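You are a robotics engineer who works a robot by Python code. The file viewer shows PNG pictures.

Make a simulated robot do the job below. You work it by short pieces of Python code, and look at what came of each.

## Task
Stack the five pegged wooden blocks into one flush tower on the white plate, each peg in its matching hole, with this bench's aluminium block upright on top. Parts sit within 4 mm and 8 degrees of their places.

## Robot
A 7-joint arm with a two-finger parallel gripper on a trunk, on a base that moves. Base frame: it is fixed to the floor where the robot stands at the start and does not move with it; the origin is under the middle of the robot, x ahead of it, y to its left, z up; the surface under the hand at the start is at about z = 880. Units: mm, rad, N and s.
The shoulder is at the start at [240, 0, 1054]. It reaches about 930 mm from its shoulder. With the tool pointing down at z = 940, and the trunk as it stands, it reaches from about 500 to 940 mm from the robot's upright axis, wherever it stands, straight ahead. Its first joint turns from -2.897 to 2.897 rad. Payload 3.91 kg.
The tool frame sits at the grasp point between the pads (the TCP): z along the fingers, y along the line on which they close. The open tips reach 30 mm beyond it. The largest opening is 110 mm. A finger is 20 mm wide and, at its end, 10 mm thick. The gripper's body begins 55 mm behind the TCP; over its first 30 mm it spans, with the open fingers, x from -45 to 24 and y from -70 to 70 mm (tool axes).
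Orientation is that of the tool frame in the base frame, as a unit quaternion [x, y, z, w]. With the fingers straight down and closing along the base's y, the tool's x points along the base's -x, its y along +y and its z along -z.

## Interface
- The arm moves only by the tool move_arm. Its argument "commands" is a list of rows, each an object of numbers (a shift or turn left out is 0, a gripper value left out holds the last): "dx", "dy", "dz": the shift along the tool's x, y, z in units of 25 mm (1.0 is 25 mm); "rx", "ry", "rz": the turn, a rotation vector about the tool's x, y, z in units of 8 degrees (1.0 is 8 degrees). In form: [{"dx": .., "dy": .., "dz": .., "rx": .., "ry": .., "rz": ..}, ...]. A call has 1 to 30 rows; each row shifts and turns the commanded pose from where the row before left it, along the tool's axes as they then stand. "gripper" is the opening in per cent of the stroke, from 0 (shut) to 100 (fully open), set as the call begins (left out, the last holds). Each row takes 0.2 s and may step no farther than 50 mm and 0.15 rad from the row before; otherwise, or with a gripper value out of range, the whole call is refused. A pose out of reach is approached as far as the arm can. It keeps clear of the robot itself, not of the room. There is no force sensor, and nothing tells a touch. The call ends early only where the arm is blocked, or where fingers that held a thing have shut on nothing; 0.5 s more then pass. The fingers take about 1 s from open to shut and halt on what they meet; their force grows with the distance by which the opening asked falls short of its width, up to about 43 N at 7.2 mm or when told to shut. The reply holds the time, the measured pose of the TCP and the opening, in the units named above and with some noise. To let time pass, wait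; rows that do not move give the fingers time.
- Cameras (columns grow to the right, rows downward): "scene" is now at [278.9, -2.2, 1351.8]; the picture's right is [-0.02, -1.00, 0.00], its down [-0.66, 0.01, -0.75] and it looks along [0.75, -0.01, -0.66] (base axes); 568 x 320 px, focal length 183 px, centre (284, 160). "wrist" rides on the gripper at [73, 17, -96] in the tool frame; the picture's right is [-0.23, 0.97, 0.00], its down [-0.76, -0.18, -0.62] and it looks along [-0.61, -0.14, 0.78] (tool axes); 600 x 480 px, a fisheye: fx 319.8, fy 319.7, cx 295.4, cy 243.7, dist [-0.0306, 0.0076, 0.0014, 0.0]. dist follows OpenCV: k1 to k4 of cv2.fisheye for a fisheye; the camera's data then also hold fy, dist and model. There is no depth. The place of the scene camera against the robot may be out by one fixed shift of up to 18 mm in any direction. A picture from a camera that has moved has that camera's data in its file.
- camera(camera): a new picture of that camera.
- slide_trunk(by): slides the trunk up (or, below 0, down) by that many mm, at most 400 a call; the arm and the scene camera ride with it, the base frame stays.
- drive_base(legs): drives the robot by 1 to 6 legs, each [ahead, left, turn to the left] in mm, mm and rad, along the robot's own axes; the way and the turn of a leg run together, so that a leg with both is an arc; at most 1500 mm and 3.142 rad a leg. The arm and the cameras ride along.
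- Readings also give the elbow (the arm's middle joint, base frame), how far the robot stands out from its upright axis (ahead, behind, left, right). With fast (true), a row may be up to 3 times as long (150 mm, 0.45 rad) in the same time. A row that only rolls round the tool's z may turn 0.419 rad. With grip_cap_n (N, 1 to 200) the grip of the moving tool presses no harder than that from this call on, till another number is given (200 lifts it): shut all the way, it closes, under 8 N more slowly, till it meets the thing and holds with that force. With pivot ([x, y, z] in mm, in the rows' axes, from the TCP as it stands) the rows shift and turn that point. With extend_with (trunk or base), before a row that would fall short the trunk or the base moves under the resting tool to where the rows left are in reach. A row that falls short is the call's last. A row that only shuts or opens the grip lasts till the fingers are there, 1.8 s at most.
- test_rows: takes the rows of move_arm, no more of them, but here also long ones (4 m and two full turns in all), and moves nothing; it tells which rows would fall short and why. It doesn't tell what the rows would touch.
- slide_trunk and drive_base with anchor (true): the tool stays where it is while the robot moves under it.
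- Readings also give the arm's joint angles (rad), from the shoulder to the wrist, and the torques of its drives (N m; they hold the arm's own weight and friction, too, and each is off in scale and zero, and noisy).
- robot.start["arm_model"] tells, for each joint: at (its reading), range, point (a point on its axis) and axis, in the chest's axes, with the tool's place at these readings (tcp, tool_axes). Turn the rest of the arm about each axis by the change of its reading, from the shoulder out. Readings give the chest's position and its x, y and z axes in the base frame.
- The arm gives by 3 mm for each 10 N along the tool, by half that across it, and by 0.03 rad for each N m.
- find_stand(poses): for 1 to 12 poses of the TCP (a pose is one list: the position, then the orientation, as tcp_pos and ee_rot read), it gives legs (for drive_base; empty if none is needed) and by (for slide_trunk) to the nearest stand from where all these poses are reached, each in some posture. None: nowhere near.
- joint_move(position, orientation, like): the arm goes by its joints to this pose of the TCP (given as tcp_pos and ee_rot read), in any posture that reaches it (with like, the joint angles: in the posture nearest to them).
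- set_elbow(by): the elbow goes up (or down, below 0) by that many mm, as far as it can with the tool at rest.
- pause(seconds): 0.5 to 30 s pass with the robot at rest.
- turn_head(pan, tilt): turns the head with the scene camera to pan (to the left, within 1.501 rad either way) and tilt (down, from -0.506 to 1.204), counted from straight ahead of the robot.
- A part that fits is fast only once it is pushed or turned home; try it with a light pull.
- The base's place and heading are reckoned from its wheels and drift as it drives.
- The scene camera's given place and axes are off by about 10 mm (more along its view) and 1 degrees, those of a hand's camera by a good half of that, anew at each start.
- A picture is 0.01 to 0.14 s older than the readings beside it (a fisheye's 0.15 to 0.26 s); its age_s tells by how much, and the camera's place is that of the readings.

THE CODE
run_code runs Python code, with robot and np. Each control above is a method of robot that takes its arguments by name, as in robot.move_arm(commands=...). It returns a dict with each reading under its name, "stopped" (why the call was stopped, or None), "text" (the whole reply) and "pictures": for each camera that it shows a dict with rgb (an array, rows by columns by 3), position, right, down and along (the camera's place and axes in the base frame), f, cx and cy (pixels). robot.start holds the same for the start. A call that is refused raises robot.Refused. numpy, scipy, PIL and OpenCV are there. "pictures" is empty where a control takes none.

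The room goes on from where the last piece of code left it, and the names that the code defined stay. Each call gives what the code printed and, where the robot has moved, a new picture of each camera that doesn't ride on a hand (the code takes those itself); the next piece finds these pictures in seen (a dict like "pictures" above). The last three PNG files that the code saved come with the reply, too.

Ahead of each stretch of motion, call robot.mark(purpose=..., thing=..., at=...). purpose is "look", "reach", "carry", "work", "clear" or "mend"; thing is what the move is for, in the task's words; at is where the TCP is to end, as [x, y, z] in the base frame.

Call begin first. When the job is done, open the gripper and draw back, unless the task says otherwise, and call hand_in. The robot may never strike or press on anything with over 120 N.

Request:
begin()

```text
The code runs in /workdir/runs/start0.
clock: 0.0
tcp_pos: [547.6, 99.2, 1228.2]
ee_rot: [0.0, 1.0, 0.0, 0.0]
width: 109.9
joint angles: [0.843, 2.105, -0.848, 1.82, -0.794, 2.011, -1.777]
joint torques: [0.42, 11.45, 6.29, -4.16, 0.13, 0.04, -0.05]
elbow: [457.5, -204.8, 1256.8]
trunk travel left (down, up): [-569.0, 113.0]
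robot x, y, heading: [0.5, 1.0, -0.001]
stands out: [592.0, 340.0, 340.0, 340.0]
chest position: [141.0, -0.7, 1054.9]
chest axes: [[1.0, 0.0, 0.0], [0.0, 1.0, 0.0], [0.0, 0.0, 1.0]]
head pan, tilt: [-0.019, 0.723]
at 0 s; pictures: scene
```

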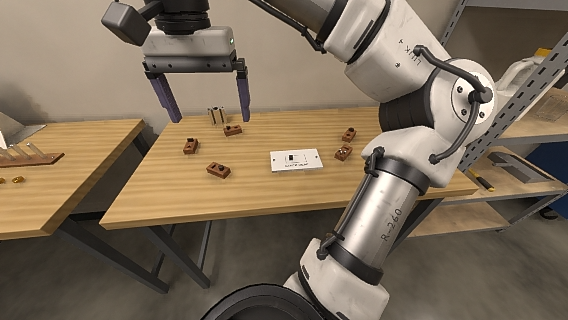

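```python
from PIL import Image
import cv2
print(robot.start.keys())
print(robot.start['arm_model'])
print(robot.start['text'])
s=robot.camera(camera='scene'); w=robot.camera(camera='wrist')
print(s['text']);print(w['text'])
ps=s['pictures']['scene']; pw=w['pictures']['wrist']
print({k:v for k,v in ps.items() if k!='rgb'});print({k:v for k,v in pw.items() if k!='rgb'})
Image.fromarray(ps['rgb']).crop((160,90,380,200)).resize((1320,660),Image.LANCZOS).save('s.png')
Image.fromarray(pw['rgb']).resize((1200,960),Image.LANCZOS).save('w.png')
```

```text
dict_keys(['stopped', 'text', 'clock', 'tcp_pos', 'ee_rot', 'width', 'joint angles', 'joint torques', 'elbow', 'trunk travel left (down, up)', 'robot x, y, heading', 'stands out', 'chest position', 'chest axes', 'head pan, tilt', 'pictures', 'arm_model'])
{'at': [0.84369, 2.10504, -0.84771, 1.82108, -0.7943, 2.00992, -1.77605], 'range': [[-2.86234, 2.86234], [-1.15192, 2.16421], [-2.56563, 2.56563], [0.03491, 2.56563], [-2.86234, 2.86234], [-2.00713, 2.00713], [-3.00197, 3.00197]], 'point': [[100.0, 0.0, 100.0], [100.0, 0.0, 0.0], [161.8, -69.4, 55.0], [317.8, -205.0, 203.4], [361.5, -118.4, 274.8], [406.5, 98.5, 379.0], [406.6, 98.5, 309.0]], 'axis': [[0.0, 0.0, -1.0], [-0.7471, -0.6647, 0.0], [0.572, -0.643, 0.5092], [-0.7482, -0.1546, 0.6452], [0.184, 0.886, 0.4257], [-0.9791, 0.2035, -0.0003], [0.0004, 0.0004, -1.0]], 'slides': [False, False, False, False, False, False, False], 'tcp': [406.6, 98.6, 174.0], 'tool_axes': [[-1.0, -0.0002, -0.0004], [-0.0002, 1.0, 0.0004], [0.0004, 0.0004, -1.0]]}
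clock: 0.0
tcp_pos: [547.6, 99.2, 1228.2]
ee_rot: [0.0, 1.0, 0.0, 0.0]
width: 109.9
joint angles: [0.843, 2.105, -0.848, 1.82, -0.794, 2.011, -1.777]
joint torques: [0.42, 11.45, 6.29, -4.16, 0.13, 0.04, -0.05]
elbow: [457.5, -204.8, 1256.8]
trunk travel left (down, up): [-569.0, 113.0]
robot x, y, heading: [0.5, 1.0, -0.001]
stands out: [592.0, 340.0, 340.0, 340.0]
chest position: [141.0, -0.7, 1054.9]
chest axes: [[1.0, 0.0, 0.0], [0.0, 1.0, 0.0], [0.0, 0.0, 1.0]]
head pan, tilt: [-0.019, 0.723]
taken
taken
{'position': array([ 278.9,   -2.2, 1351.8]), 'right': array([-0.02  , -0.9998,  0.    ]), 'down': array([-0.6606,  0.0132, -0.7507]), 'along': array([ 0.7505, -0.015 , -0.6607]), 'f': 182.9, 'cx': 284.0, 'cy': 160.0, 'age_s': 0.028}
{'position': array([ 473. ,  114. , 1324.2]), 'right': array([2.279e-01, 9.737e-01, 3.000e-04]), 'down': array([ 0.7614, -0.1784,  0.6233]), 'along': array([ 0.607 , -0.1418, -0.782 ]), 'f': 319.8, 'cx': 295.4, 'cy': 243.7, 'fy': 319.7, 'dist': array([-0.0306,  0.0076,  0.0014,  0.    ]), 'model': 'fisheye', 'age_s': 0.156}
at 0 s; pictures: s.png, w.png
```

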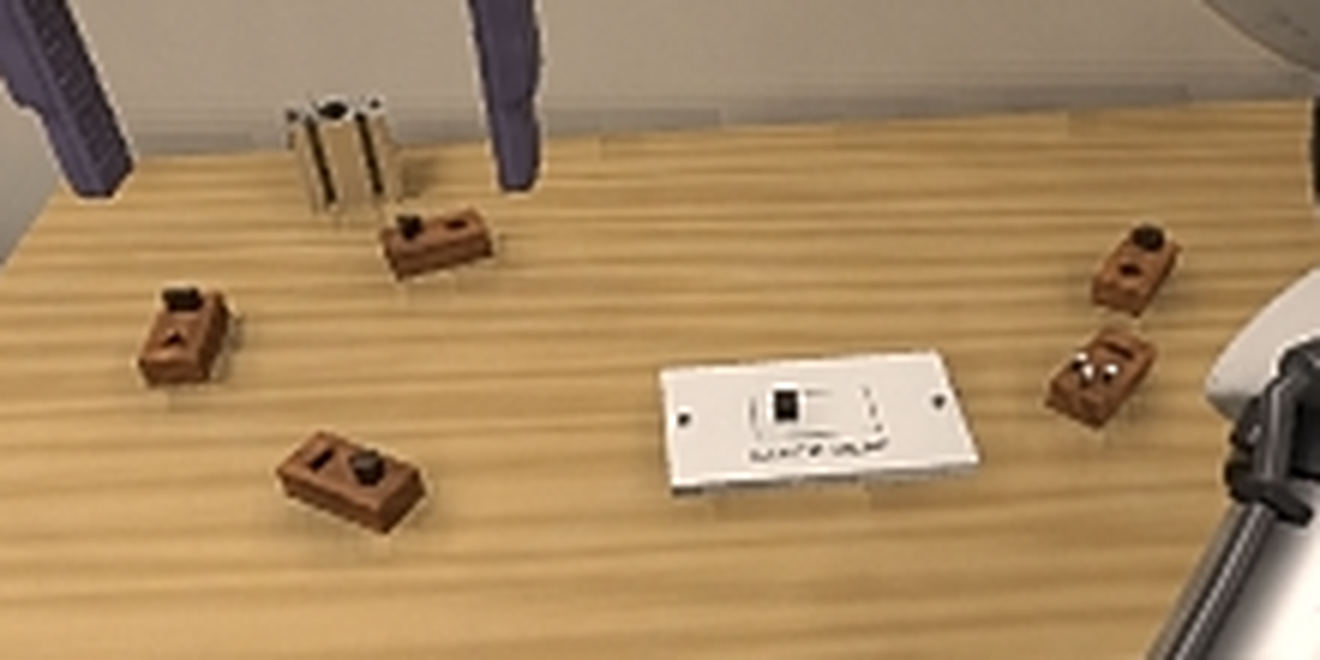

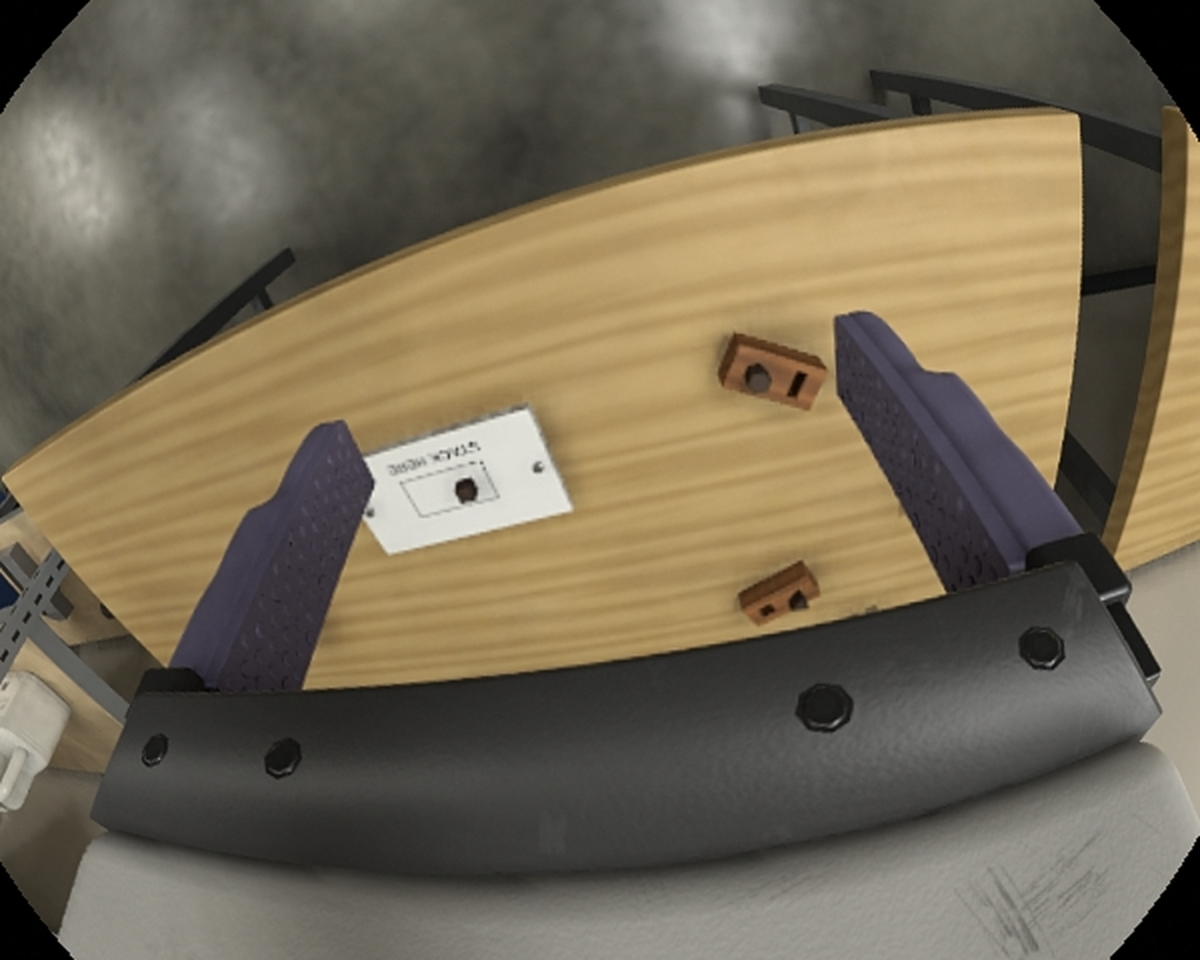

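```python
from scipy.spatial.transform import Rotation as Rot
def grab(cam,n=6):
    rs=[robot.camera(camera=cam) for i in range(n)]
    p=dict(rs[-1]['pictures'][cam])
    p['rgb']=np.mean([r['pictures'][cam]['rgb'].astype(float) for r in rs],0)
    for k in ['position','right','down','along']:
        p[k]=np.mean([r['pictures'][cam][k] for r in rs],0)
    return p
def proj(p,P):
    P=np.asarray(P,float)-p['position']
    x=P@p['right'];y=P@p['down'];z=P@p['along']
    if p.get('model')=='fisheye':
        r=np.hypot(x,y);th=np.arctan2(r,z);k=p['dist']
        td=th*(1+k[0]*th**2+k[1]*th**4+k[2]*th**6+k[3]*th**8)
        s=td/np.maximum(r,1e-9)
        return np.stack([p['cx']+p['f']*x*s,p['cy']+p['fy']*y*s],-1)
    return np.stack([p['cx']+p['f']*x/z,p['cy']+p['f']*y/z],-1)
def ray(p,u,v):
    if p.get('model')=='fisheye':
        a=(u-p['cx'])/p['f'];b=(v-p['cy'])/p['fy'];td=np.hypot(a,b);th=td;k=p['dist']
        for i in range(20): th=td/(1+k[0]*th**2+k[1]*th**4+k[2]*th**6+k[3]*th**8)
        s=np.sin(th)/max(td,1e-9);d=a*s*p['right']+b*s*p['down']+np.cos(th)*p['along']
    else:
        d=(u-p['cx'])/p['f']*p['right']+(v-p['cy'])/p['f']*p['down']+p['along']
    return d/np.linalg.norm(d)
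def hit(p,u,v,z):
    d=ray(p,u,v);return p['position']+d*(z-p['position'][2])/d[2]
def u8(a): return np.clip(a,0,255).astype(np.uint8)
def crop(p,box,sc,name,gamma=1.0):
    im=Image.fromarray(u8(255*(np.clip(p['rgb'],0,255)/255.)**gamma)).crop(box)
    im=im.resize((int(im.width*sc),int(im.height*sc)),Image.BICUBIC)
    if name: im.save(name)
    return im
print(s.keys())
S0=grab('scene',12);W0=grab('wrist',12)
for n,(u,v) in dict(A=(160+352/6,90+475/6),B=(160+183/6,90+325/6),C=(160+437/6,90+232/6),D=(160+1135/6,90+262/6),E=(160+1100/6,90+365/6),al=(160+350/6,90+205/6),pl=(160+815/6,90+412/6)).items():
    print(n,hit(S0,u,v,900).round(),hit(S0,u,v,880).round())
for n,(u,v) in dict(A=(773/2,378/2),C=(782/2,603/2),pl=(450/2,490/2)).items():
    print(n,hit(W0,u,v,900).round(),hit(W0,u,v,880).round())
crop(S0,(170,100,260,185),12,'a.png',0.8)
crop(S0,(265,120,365,180),12,'b.png',0.8)
crop(W0,(170,150,440,330),5,'c.png',0.8)
```

```text
dict_keys(['stopped', 'text', 'taken', 'pictures'])
A [748. 220. 900.] [768. 229. 880.]
B [899. 373. 900.] [927. 390. 880.]
C [1017.  221.  900.] [1050.  230.  880.]
D [ 964. -307.  900.] [ 995. -321.  880.]
E [ 842. -249.  900.] [ 867. -260.  880.]
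al [1059.  298.  900.] [1094.  311.  880.]
pl [799. -57. 900.] [822. -60. 880.]
A [729. 199. 900.] [741. 203. 880.]
C [998. 197. 900.] [1023.  200.  880.]
pl [777. -82. 900.] [792. -92. 880.]
at 0 s; pictures: a.png, b.png, c.png
```

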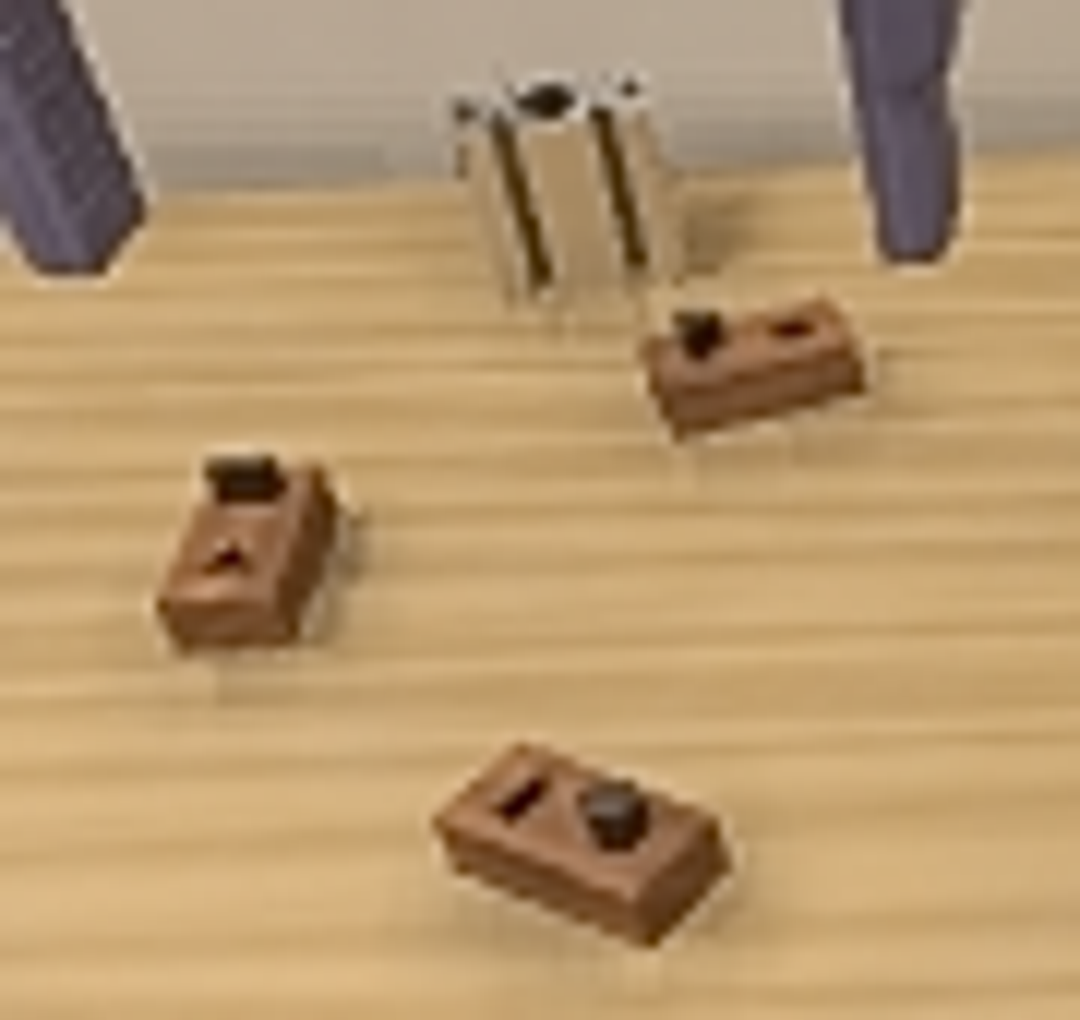

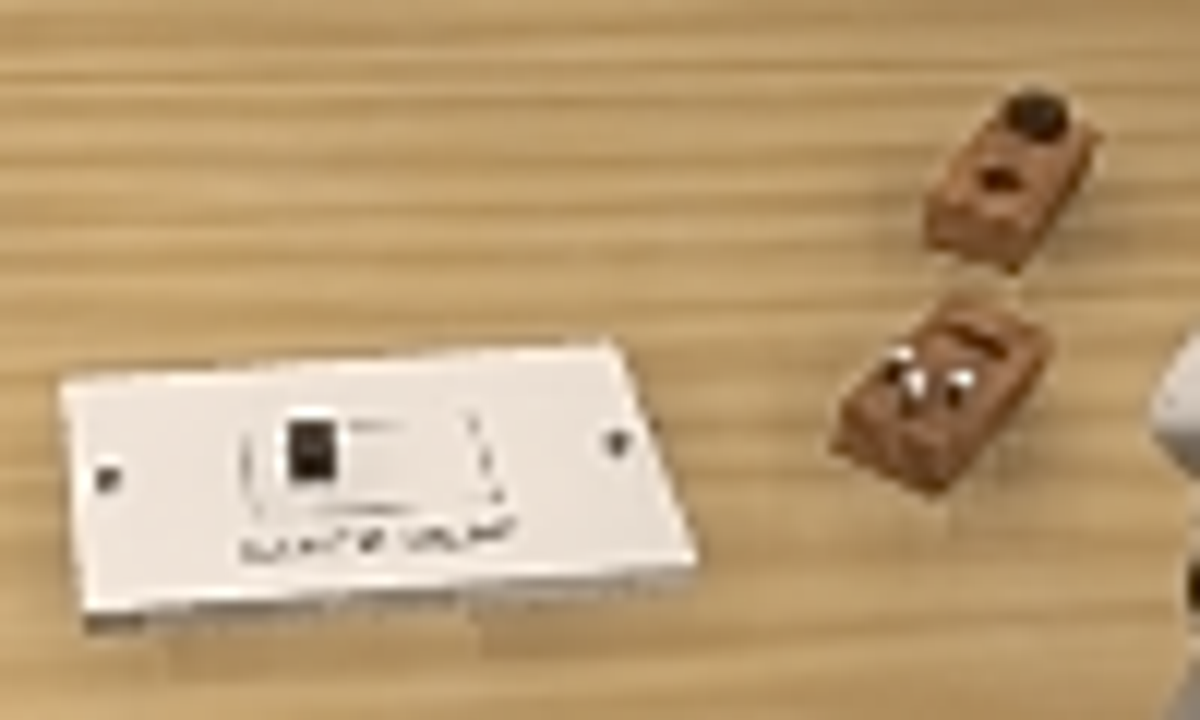

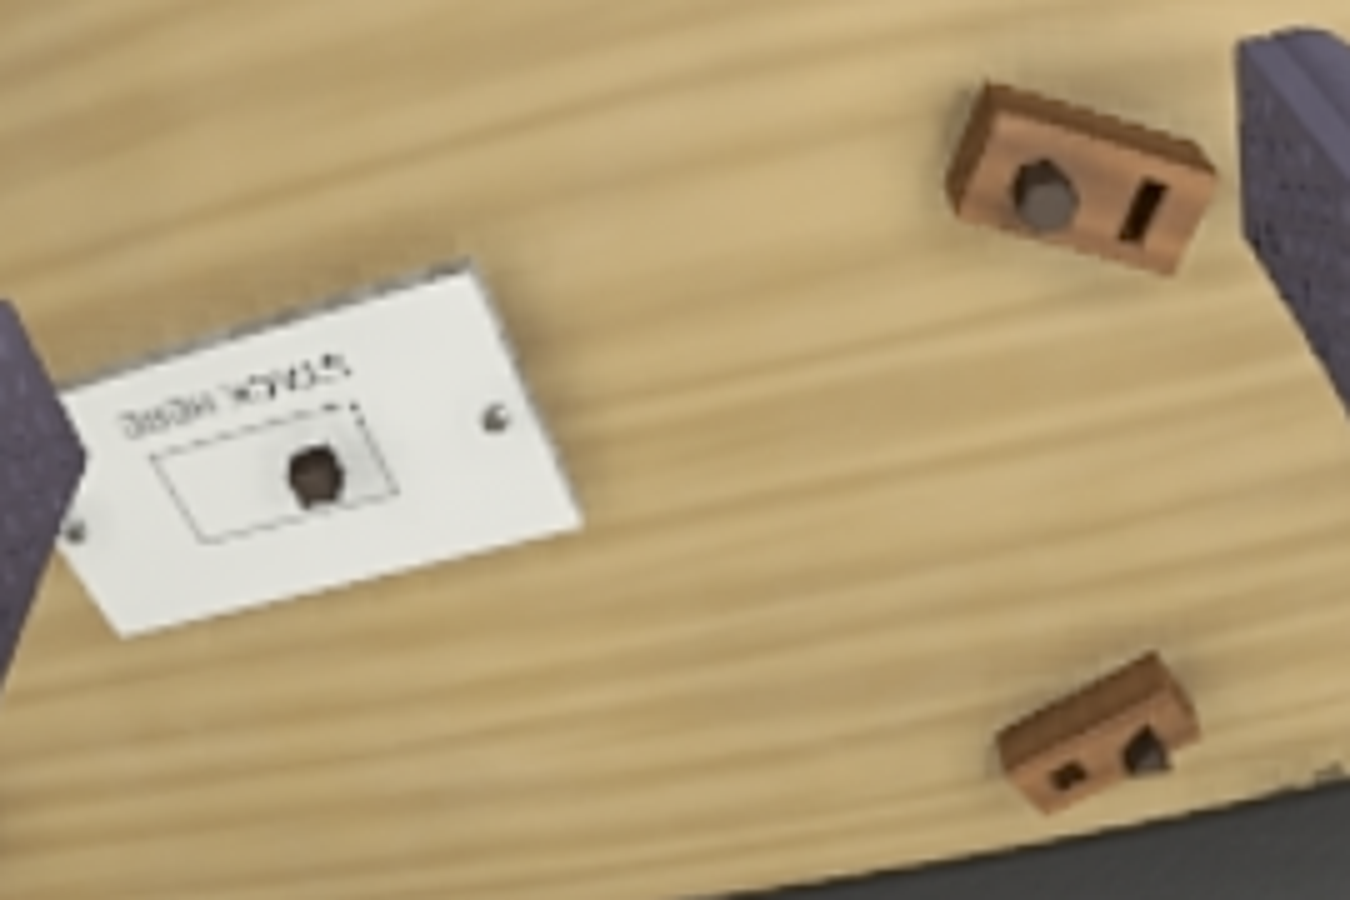

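```python
for uv in [(100,224),(200,216),(345,202),(478,190),(172,117),(378,106)]:
    print(uv,hit(S0,*uv,880).round())
for uv in [(539,57),(400,73),(250,110),(100,180),(3,238)]:
    print('w',uv,hit(W0,*uv,880).round())
def quat(psi):
    return (Rot.from_euler('z',psi,degrees=True)*Rot.from_quat([0,1,0,0])).as_quat()
def pose(x,y,z,psi): return [x,y,z]+list(quat(psi))
# A corners from wrist
for uv in [(1000,108),(1217,174),(1173,276),(957,213)]:
    print('A',hit(W0,170+uv[0]/5,150+uv[1]/5,905).round(1))
for uv in [(1012,775),(1180,680),(1200,735),(1047,815)]:
    print('C',hit(W0,170+uv[0]/5,150+uv[1]/5,905).round(1))
for uv in [(150,458),(353,403),(398,491),(202,544)]:
    print('P',hit(W0,170+uv[0]/5,150+uv[1]/5,886).round(1))
poses=[pose(1005,205,915,-165),pose(895,360,915,-90),pose(735,205,915,-35),pose(960,-315,915,-125),pose(835,-260,915,-120),pose(1085,300,950,0),pose(1085,300,1030,0),pose(795,-80,920,5),pose(795,-80,1110,5)]
print(robot.find_stand(poses=poses))
Image.fromarray(u8(S0['rgb'])).resize((1704,960),Image.BICUBIC).save('s.png')
```

```text
(100, 224) [555. 506. 880.]
(200, 216) [574. 235. 880.]
(345, 202) [ 614. -198.  880.]
(478, 190) [ 653. -648.  880.]
(172, 117) [1173.  577.  880.]
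(378, 106) [1284. -575.  880.]
w (539, 57) [534. 501. 880.]
w (400, 73) [556. 244. 880.]
w (250, 110) [569.  26. 880.]
w (100, 180) [ 599. -270.  880.]
w (3, 238) [ 628. -693.  880.]
A [691.5 175.6 905. ]
A [726.6 242.2 905. ]
A [761.5 226.1 905. ]
A [724.5 158.3 905. ]
C [992.2 155.8 905. ]
C [953.1 227.4 905. ]
C [990.  236.9 905. ]
C [1023.8  169.6  905. ]
P [ 769.2 -131.7  886. ]
P [763.7 -50.4 886. ]
P [804.5 -47.4 886. ]
P [ 812.  -128.7  886. ]
{'stopped': None, 'text': 'legs: [[300.0, 0.0, 0.0]]\nby: 0.0', 'legs': [[300.0, 0.0, 0.0]], 'by': 0.0, 'pictures': {}}
at 0 s; pictures: scene, s.png
```

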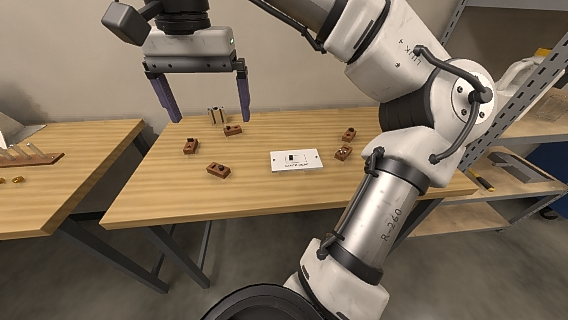

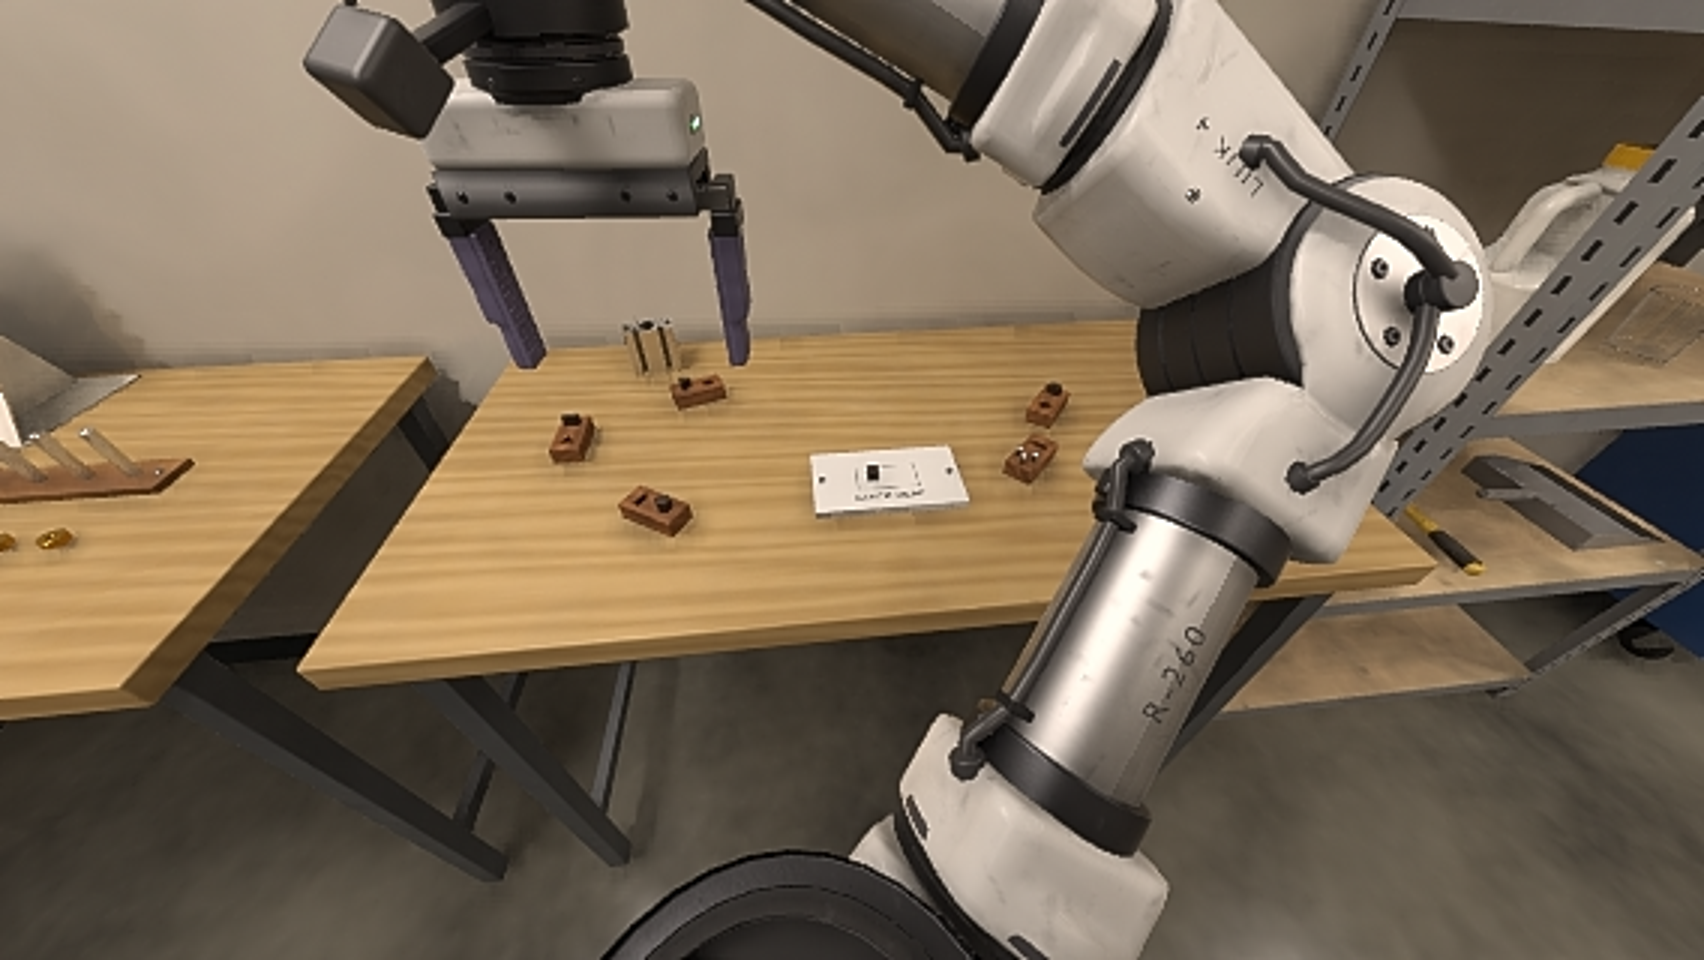

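```python
sh=np.array([230,60,0,0,0,0,0])
r=robot.find_stand(poses=[list(map(float,np.array(p)-sh)) for p in poses+[pose(1100,300,960,0)]])
print(r['text'])
if r['legs']==[]:
    robot.mark(purpose='reach',thing='wooden block with the square hole',at=[990,198,915])
    r=robot.drive_base(legs=[[230,60,0]])
    print(r['text'])
    S1=grab('scene',12);W1=grab('wrist',12);R1=r
    crop(W1,(0,0,600,480),2,'w.png',0.9)
    crop(S1,(100,60,468,320),4,'s.png',0.9)
```

```text
legs: [[75.0, 0.0, 0.0]]
by: -100.0
at 0 s; pictures: scene
```

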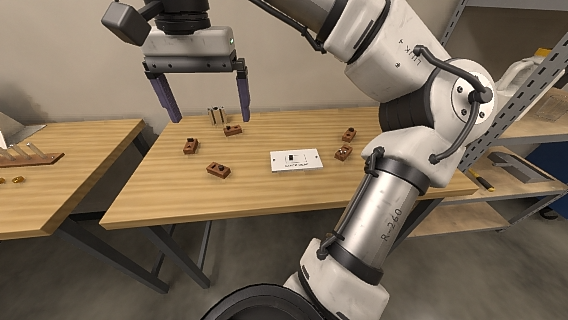

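```python
for p in poses+[pose(1100,300,960,0)]:
    r=robot.find_stand(poses=[list(map(float,np.array(p)-sh))])
    print(np.round(p[:3]),r['legs'],r['by'])
```

```text
[1005  205  915] [] 0.0
[895 360 915] [] 0.0
[735 205 915] [] 0.0
[ 960 -315  915] [[0.0, -75.0, 0.0]] 0.0
[ 835 -260  915] [] 0.0
[1085  300  950] [[75.0, 75.0, 0.0]] 0.0
[1085  300 1030] [[150.0, 0.0, 0.0]] 0.0
[795 -80 920] [] 0.0
[ 795  -80 1110] [] 0.0
[1100  300  960] [[150.0, 0.0, 0.0]] 0.0
at 0 s; pictures: scene
```

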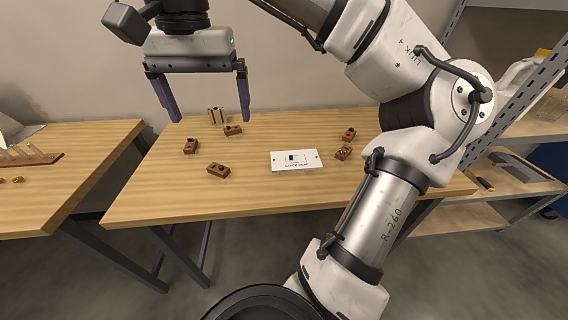

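```python
def Rpsi(psi): return Rot.from_quat(quat(psi))
def relrow(p0,R0,p1,R1):
    d=R0.inv().apply(np.array(p1,float)-np.array(p0,float))/25
    rv=np.degrees((R0.inv()*R1).as_rotvec())/8
    return dict(dx=float(d[0]),dy=float(d[1]),dz=float(d[2]),rx=float(rv[0]),ry=float(rv[1]),rz=float(rv[2]))
def testroute(route,sh,p0=(547.6,99.2,1228.2),psi0=0):
    rows=[];p=np.array(p0);ps=psi0
    for q in route:
        p1=np.array(q[:3])-np.array([sh[0],sh[1],0])
        row=relrow(p,Rpsi(ps),p1,Rpsi(q[3]));row['rz']=-(q[3]-ps)/8;row['rx']=0;row['ry']=0
        rows.append(row);p=p1;ps=q[3]
    return robot.test_rows(commands=rows)['text']
for sh in [(230,60),(260,40)]:
    print(sh)
    print(testroute([(990,198,1000,-155),(990,198,915,-155),(990,198,1000,-155),(790,-90,1000,5),(790,-90,920,5),(790,-90,1000,5),(885,350,1000,-90),(885,350,915,-90)],sh))
    print(testroute([(727,200,1000,-27),(727,200,915,-27),(790,-90,1020,5),(950,-330,1020,-125),(950,-330,915,-125),(790,-90,1120,5),(1090,285,1030,10),(1090,285,950,10),(1090,285,1030,10),(790,-90,1120,5)],sh))
```

```text
(230, 60)
every row is in reach
every row is in reach
(260, 40)
every row is in reach
every row is in reach
at 0 s; pictures: scene
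```

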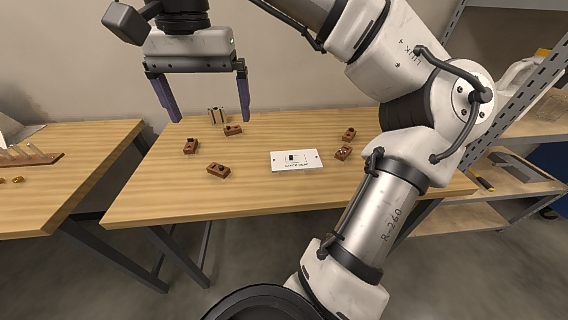

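```python
robot.mark(purpose='reach',thing='wooden block with the square hole',at=[990,198,915])
r=robot.drive_base(legs=[[245,45,0]])
print(r['text'])
S1=grab('scene',12);W1=grab('wrist',12);R1=r
crop(W1,(0,0,600,480),2,'w.png',0.9)
crop(S1,(100,60,468,320),4,'s.png',0.9)
```

```text
clock: 2.1
tcp_pos: [790.5, 137.8, 1228.0]
ee_rot: [0.004, 1.0, -0.001, 0.0]
width: 109.9
joint angles: [0.843, 2.105, -0.848, 1.82, -0.794, 2.011, -1.777]
joint torques: [0.36, 11.22, 6.31, -4.15, 0.13, 0.05, -0.02]
elbow: [699.0, -163.8, 1258.3]
trunk travel left (down, up): [-569.0, 113.0]
robot x, y, heading: [242.7, 39.7, -0.008]
stands out: [592.0, 340.0, 340.0, 340.0]
chest position: [383.0, 41.6, 1054.3]
chest axes: [[1.0, -0.0064, -0.0003], [0.0064, 1.0, 0.0], [0.0003, 0.0, 1.0]]
head pan, tilt: [-0.019, 0.723]
at 2 s; pictures: scene, w.png, s.png
```

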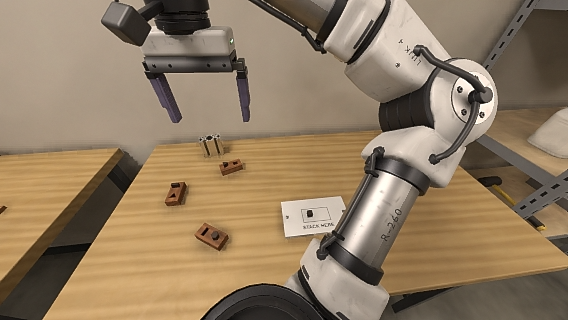

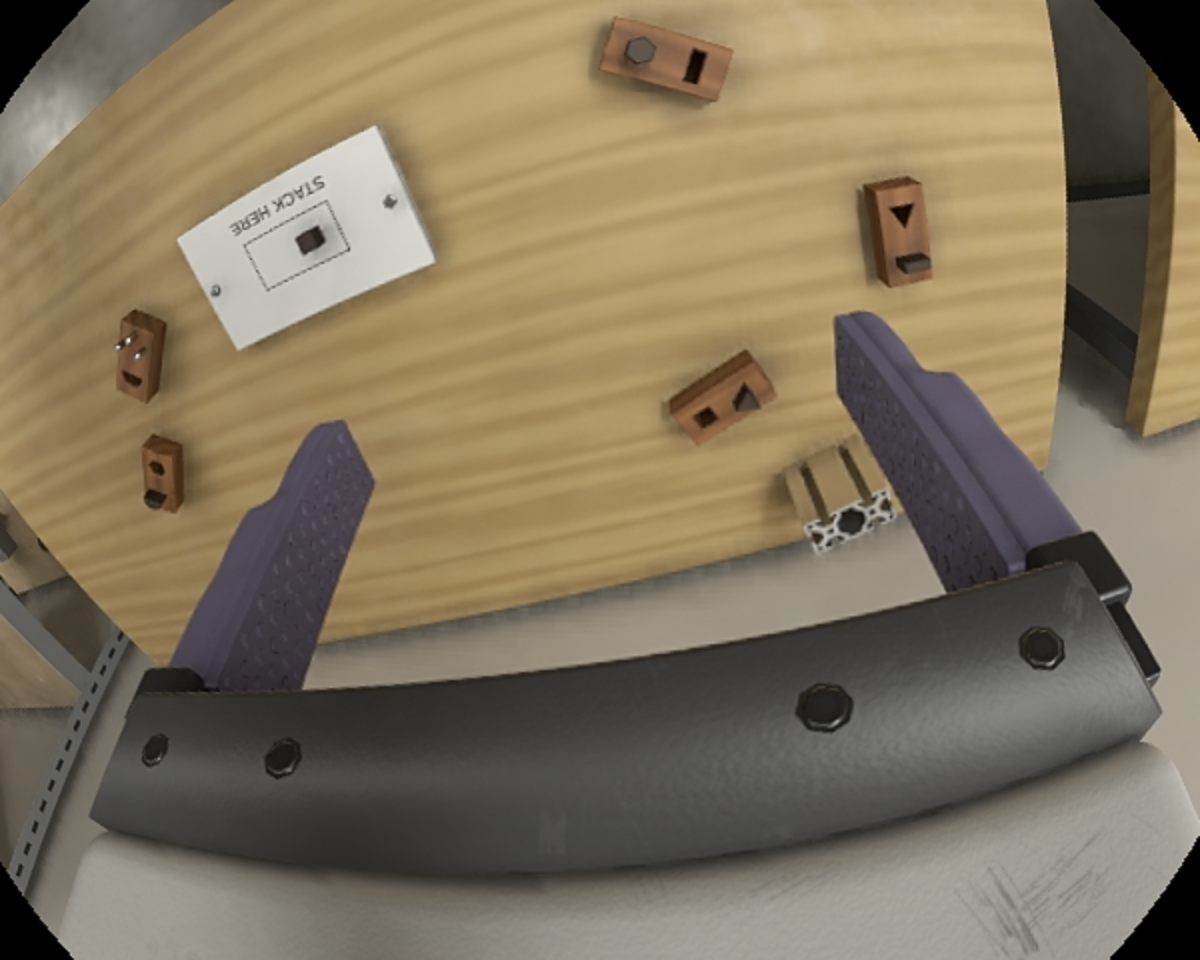

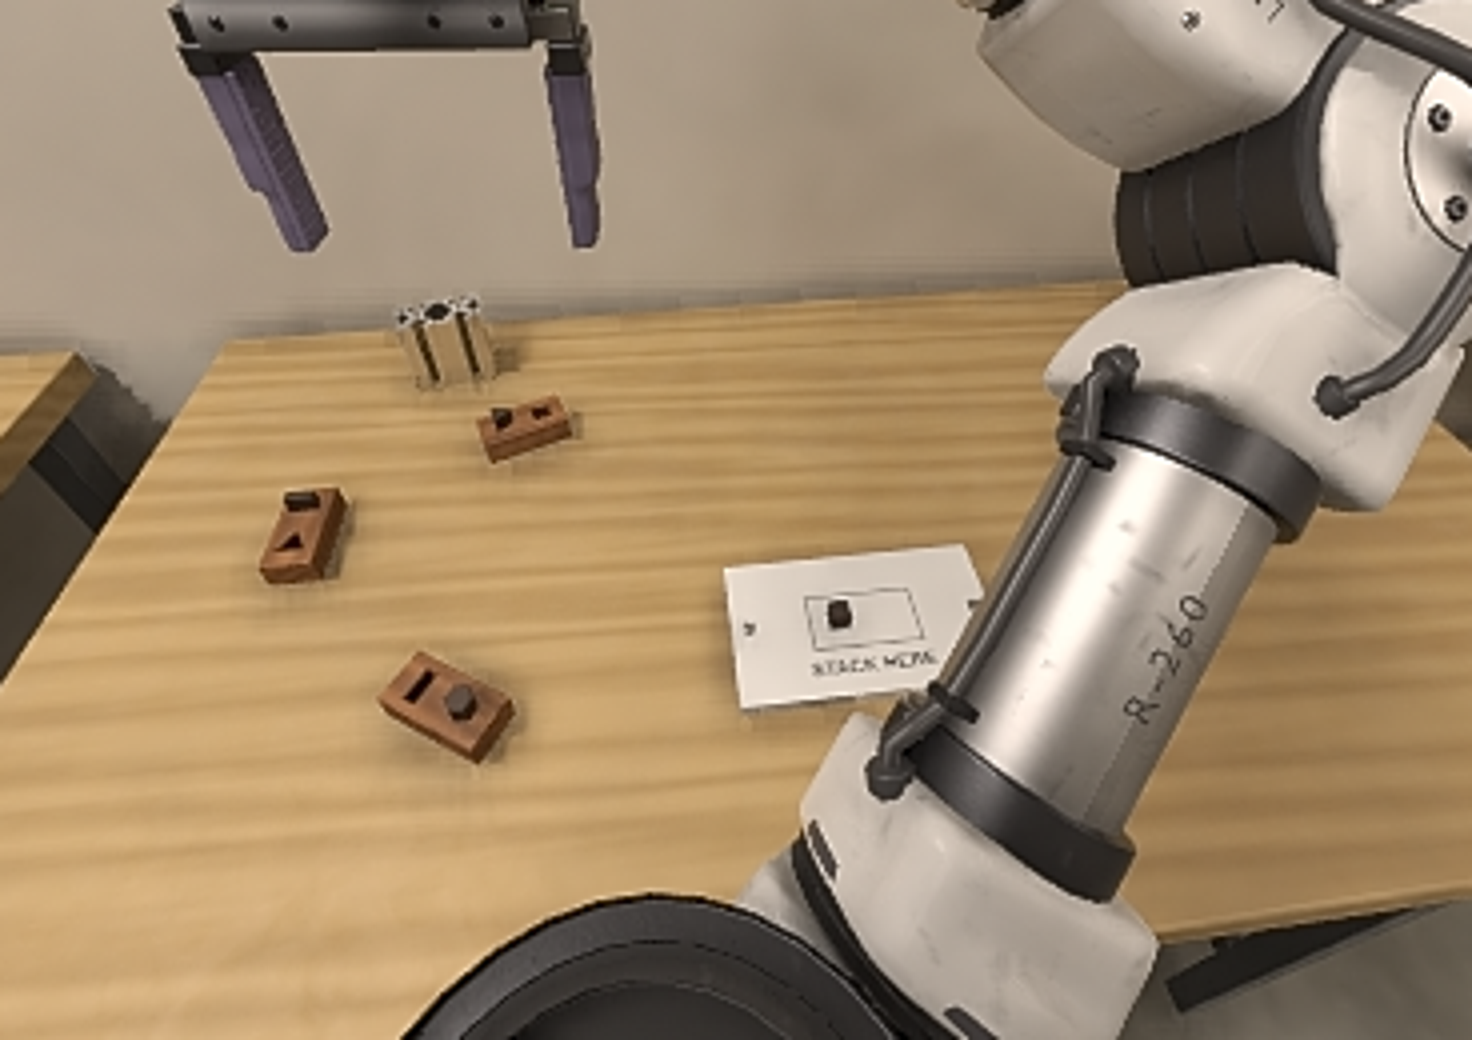

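```python
def montage(ims,name,cols=3):
    w=max(i.width for i in ims);h=max(i.height for i in ims);rows=(len(ims)+cols-1)//cols
    M=Image.new('RGB',(w*cols,h*rows))
    for k,i in enumerate(ims): M.paste(i,((k%cols)*w,(k//cols)*h))
    M.save(name)
boxes=[(293,0,373,80),(410,76,490,156),(320,160,400,240),(42,197,122,277),(30,138,110,218),(380,207,460,287)]
montage([crop(W1,b,7,None,0.7) for b in boxes],'a.png')
crop(W1,(80,55,230,185),8,'b.png',0.7)
```

```text
at 2 s; pictures: a.png, b.png
```

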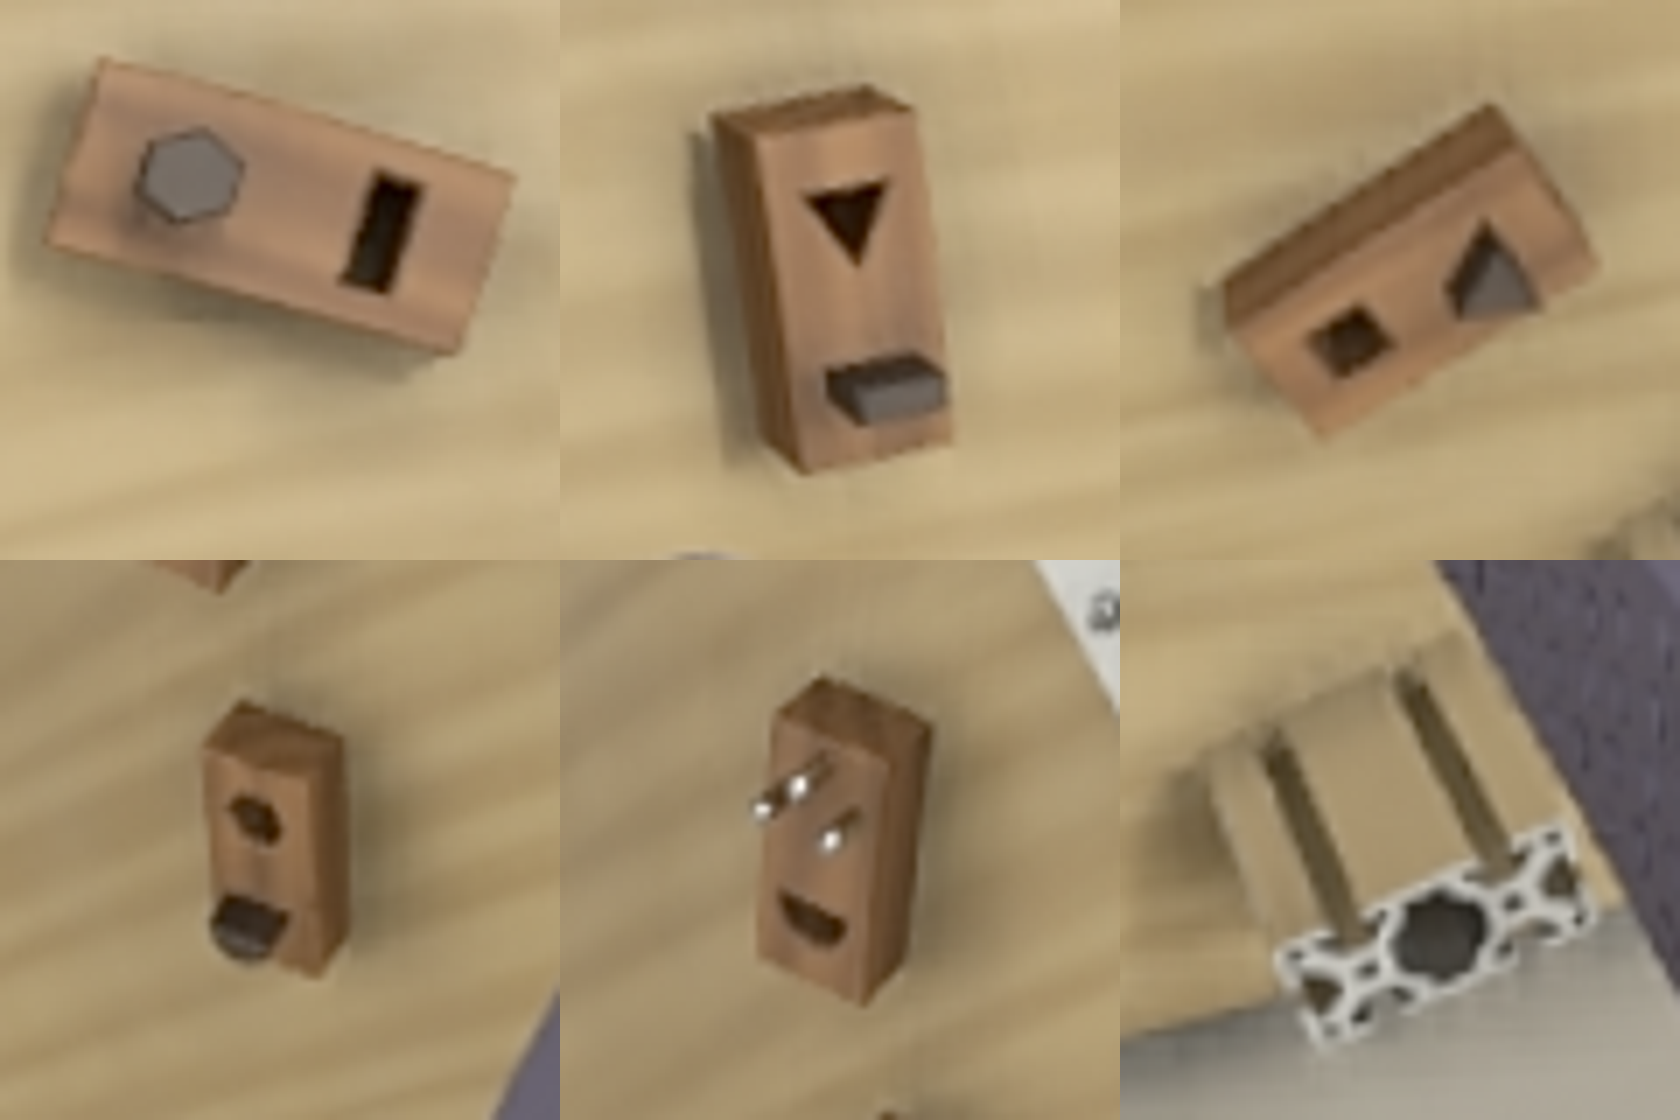

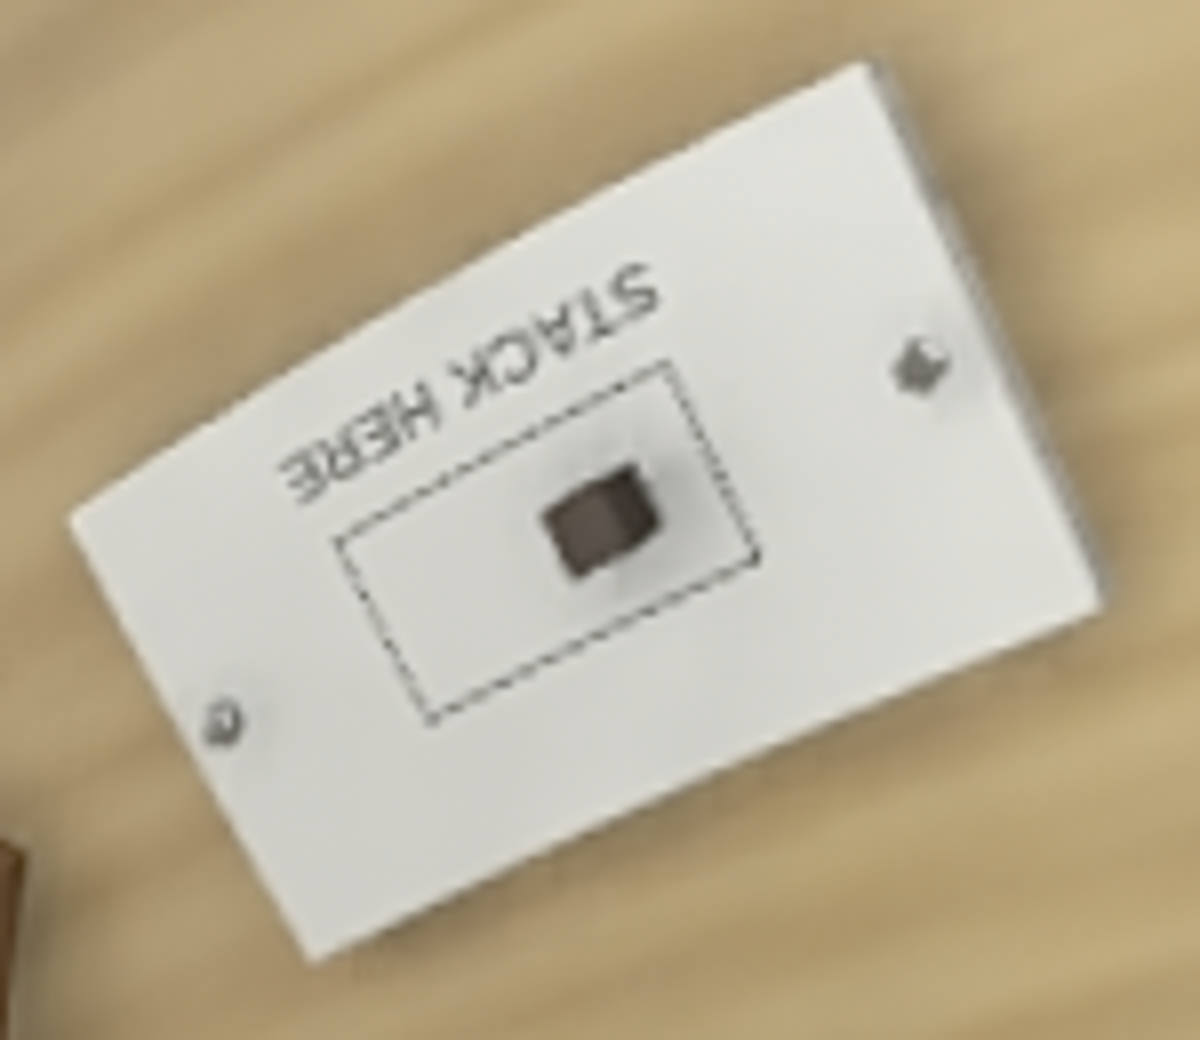

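```python
from scipy.optimize import least_squares
def m2p(k,x,y): b=boxes[k];return (b[0]+(x-560*(k%3))/7,b[1]+(y-560*(k//3))/7)
tops=dict(A=(0,[(103,57),(516,177),(460,354),(46,242)]),B=(1,[(756,141),(915,109),(955,441),(806,476)]),C=(2,[(1226,325),(1521,147),(1603,266),(1322,441)]),D=(3,[(203,748),(305,778),(316,980),(215,945)]),E=(4,[(775,715),(890,765),(862,1008),(755,958)]))
for n,(k,pts) in tops.items():
    P=np.array([hit(W1,*m2p(k,*q),905) for q in pts])
    e=np.roll(P,-1,0)-P
    print(n,P.mean(0).round(1),np.linalg.norm(e,axis=1).round(1),np.degrees(np.arctan2(e[:,1],e[:,0])).round(1))
for z in [945,955,965]:
    P=np.array([hit(W1,*m2p(5,*q),z) for q in [(1274,950),(1562,820),(1600,920),(1322,1050)]]);e=np.roll(P,-1,0)-P
    print('al',P.round(1)[0],P.mean(0).round(1),np.linalg.norm(e,axis=1).round(1),np.degrees(np.arctan2(e[:,1],e[:,0])).round(1))
print(hit(W1,*m2p(5,1203,752),880),hit(W1,*m2p(5,1455,630),880))
for pts in [[(67,518),(865,60),(1101,607),(312,965)],[(335,542),(665,363),(759,561),(431,722)]]:
    P=np.array([hit(W1,80+q[0]/8,55+q[1]/8,886) for q in pts]);e=np.roll(P,-1,0)-P
    print('P',P.mean(0).round(1),np.linalg.norm(e,axis=1).round(1),np.degrees(np.arctan2(e[:,1],e[:,0])).round(1))
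print(hit(W1,*m2p(2,1490,102),880),hit(W1,*m2p(2,1521,147),905))
# fingers
Rt=Rot.from_quat(R1['ee_rot']);pt=np.array(R1['tcp_pos'])
for q in [(10,55,30),(-10,55,30),(10,65,30),(10,-55,30),(-10,-55,30),(10,-65,30)]:
    print(q,proj(W1,pt+Rt.apply(q)).round(1))
montage([crop(W1,(130,190,210,270),9,None,0.7),crop(W1,(400,140,480,220),9,None,0.7)],'a.png',2)
print(R1['tcp_pos'],R1['ee_rot'],W1['position'],W1['along'])
for i in range(3):
    q=robot.camera(camera='wrist')['pictures']['wrist'];print(q['position'],q['along'],q['right'])
```

```text
A [724.2 200.8 905. ] [76.  36.8 76.8 37.4] [  62.4  -27.3 -117.1  151.4]
B [870.4 351.1 905. ] [37.5 76.1 37.6 75.9] [  96.3    5.9  -84.  -174.2]
C [987.  196.7 905. ] [76.8 37.2 77.  39.7] [ 113.7   25.1  -64.4 -155.1]
D [ 934.1 -344.6  905. ] [36.6 79.7 38.4 78.7] [  58.6  -36.4 -123.2  142.1]
E [ 811.8 -284.4  905. ] [38.5 77.6 38.2 77.4] [  48.3  -43.2 -131.9  137. ]
al [1092.2  247.1  945. ] [1099.1  290.2  945. ] [77.  38.1 78.4 40. ] [ 107.5   20.3  -71.1 -161.8]
al [1082.3  244.6  955. ] [1089.   286.6  955. ] [74.9 37.1 76.3 38.9] [ 107.5   20.3  -71.1 -161.8]
al [1072.5  242.2  965. ] [1078.9  283.   965. ] [72.9 36.1 74.3 37.9] [ 107.5   20.3  -71.1 -161.8]
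[1081.48823719  245.15024868  880.        ] [1057.63083686  314.56753595  880.        ]
P [780.8 -89.2 886. ] [195.6 111.9 195.  112.7] [  94.7    4.   -85.  -175.7]
P [781.1 -89.6 886. ] [81.1 42.7 80.6 42.6] [  94.7    4.3  -85.3 -175. ]
[955.32316996 221.99601304 880.        ] [954.07207454 223.72611688 905.        ]
(10, 55, 30) [413.4 159.7]
(-10, 55, 30) [414.8 197.3]
(10, 65, 30) [433.6 156.8]
(10, -55, 30) [182.6 206.6]
(-10, -55, 30) [198.1 238.4]
(10, -65, 30) [165.6 211. ]
[790.5, 137.8, 1228.0] [0.004, 1.0, -0.001, 0.0] [ 717.3  153.9 1324.2] [ 0.6065 -0.1446 -0.7818]
[ 717.3  153.9 1324.2] [ 0.6065 -0.1446 -0.7818] [2.324e-01 9.726e-01 4.000e-04]
[ 717.3  153.9 1324.2] [ 0.6065 -0.1446 -0.7818] [2.324e-01 9.726e-01 4.000e-04]
[ 717.3  153.9 1324.2] [ 0.6065 -0.1446 -0.7818] [2.324e-01 9.726e-01 4.000e-04]
at 2 s; pictures: a.png
```

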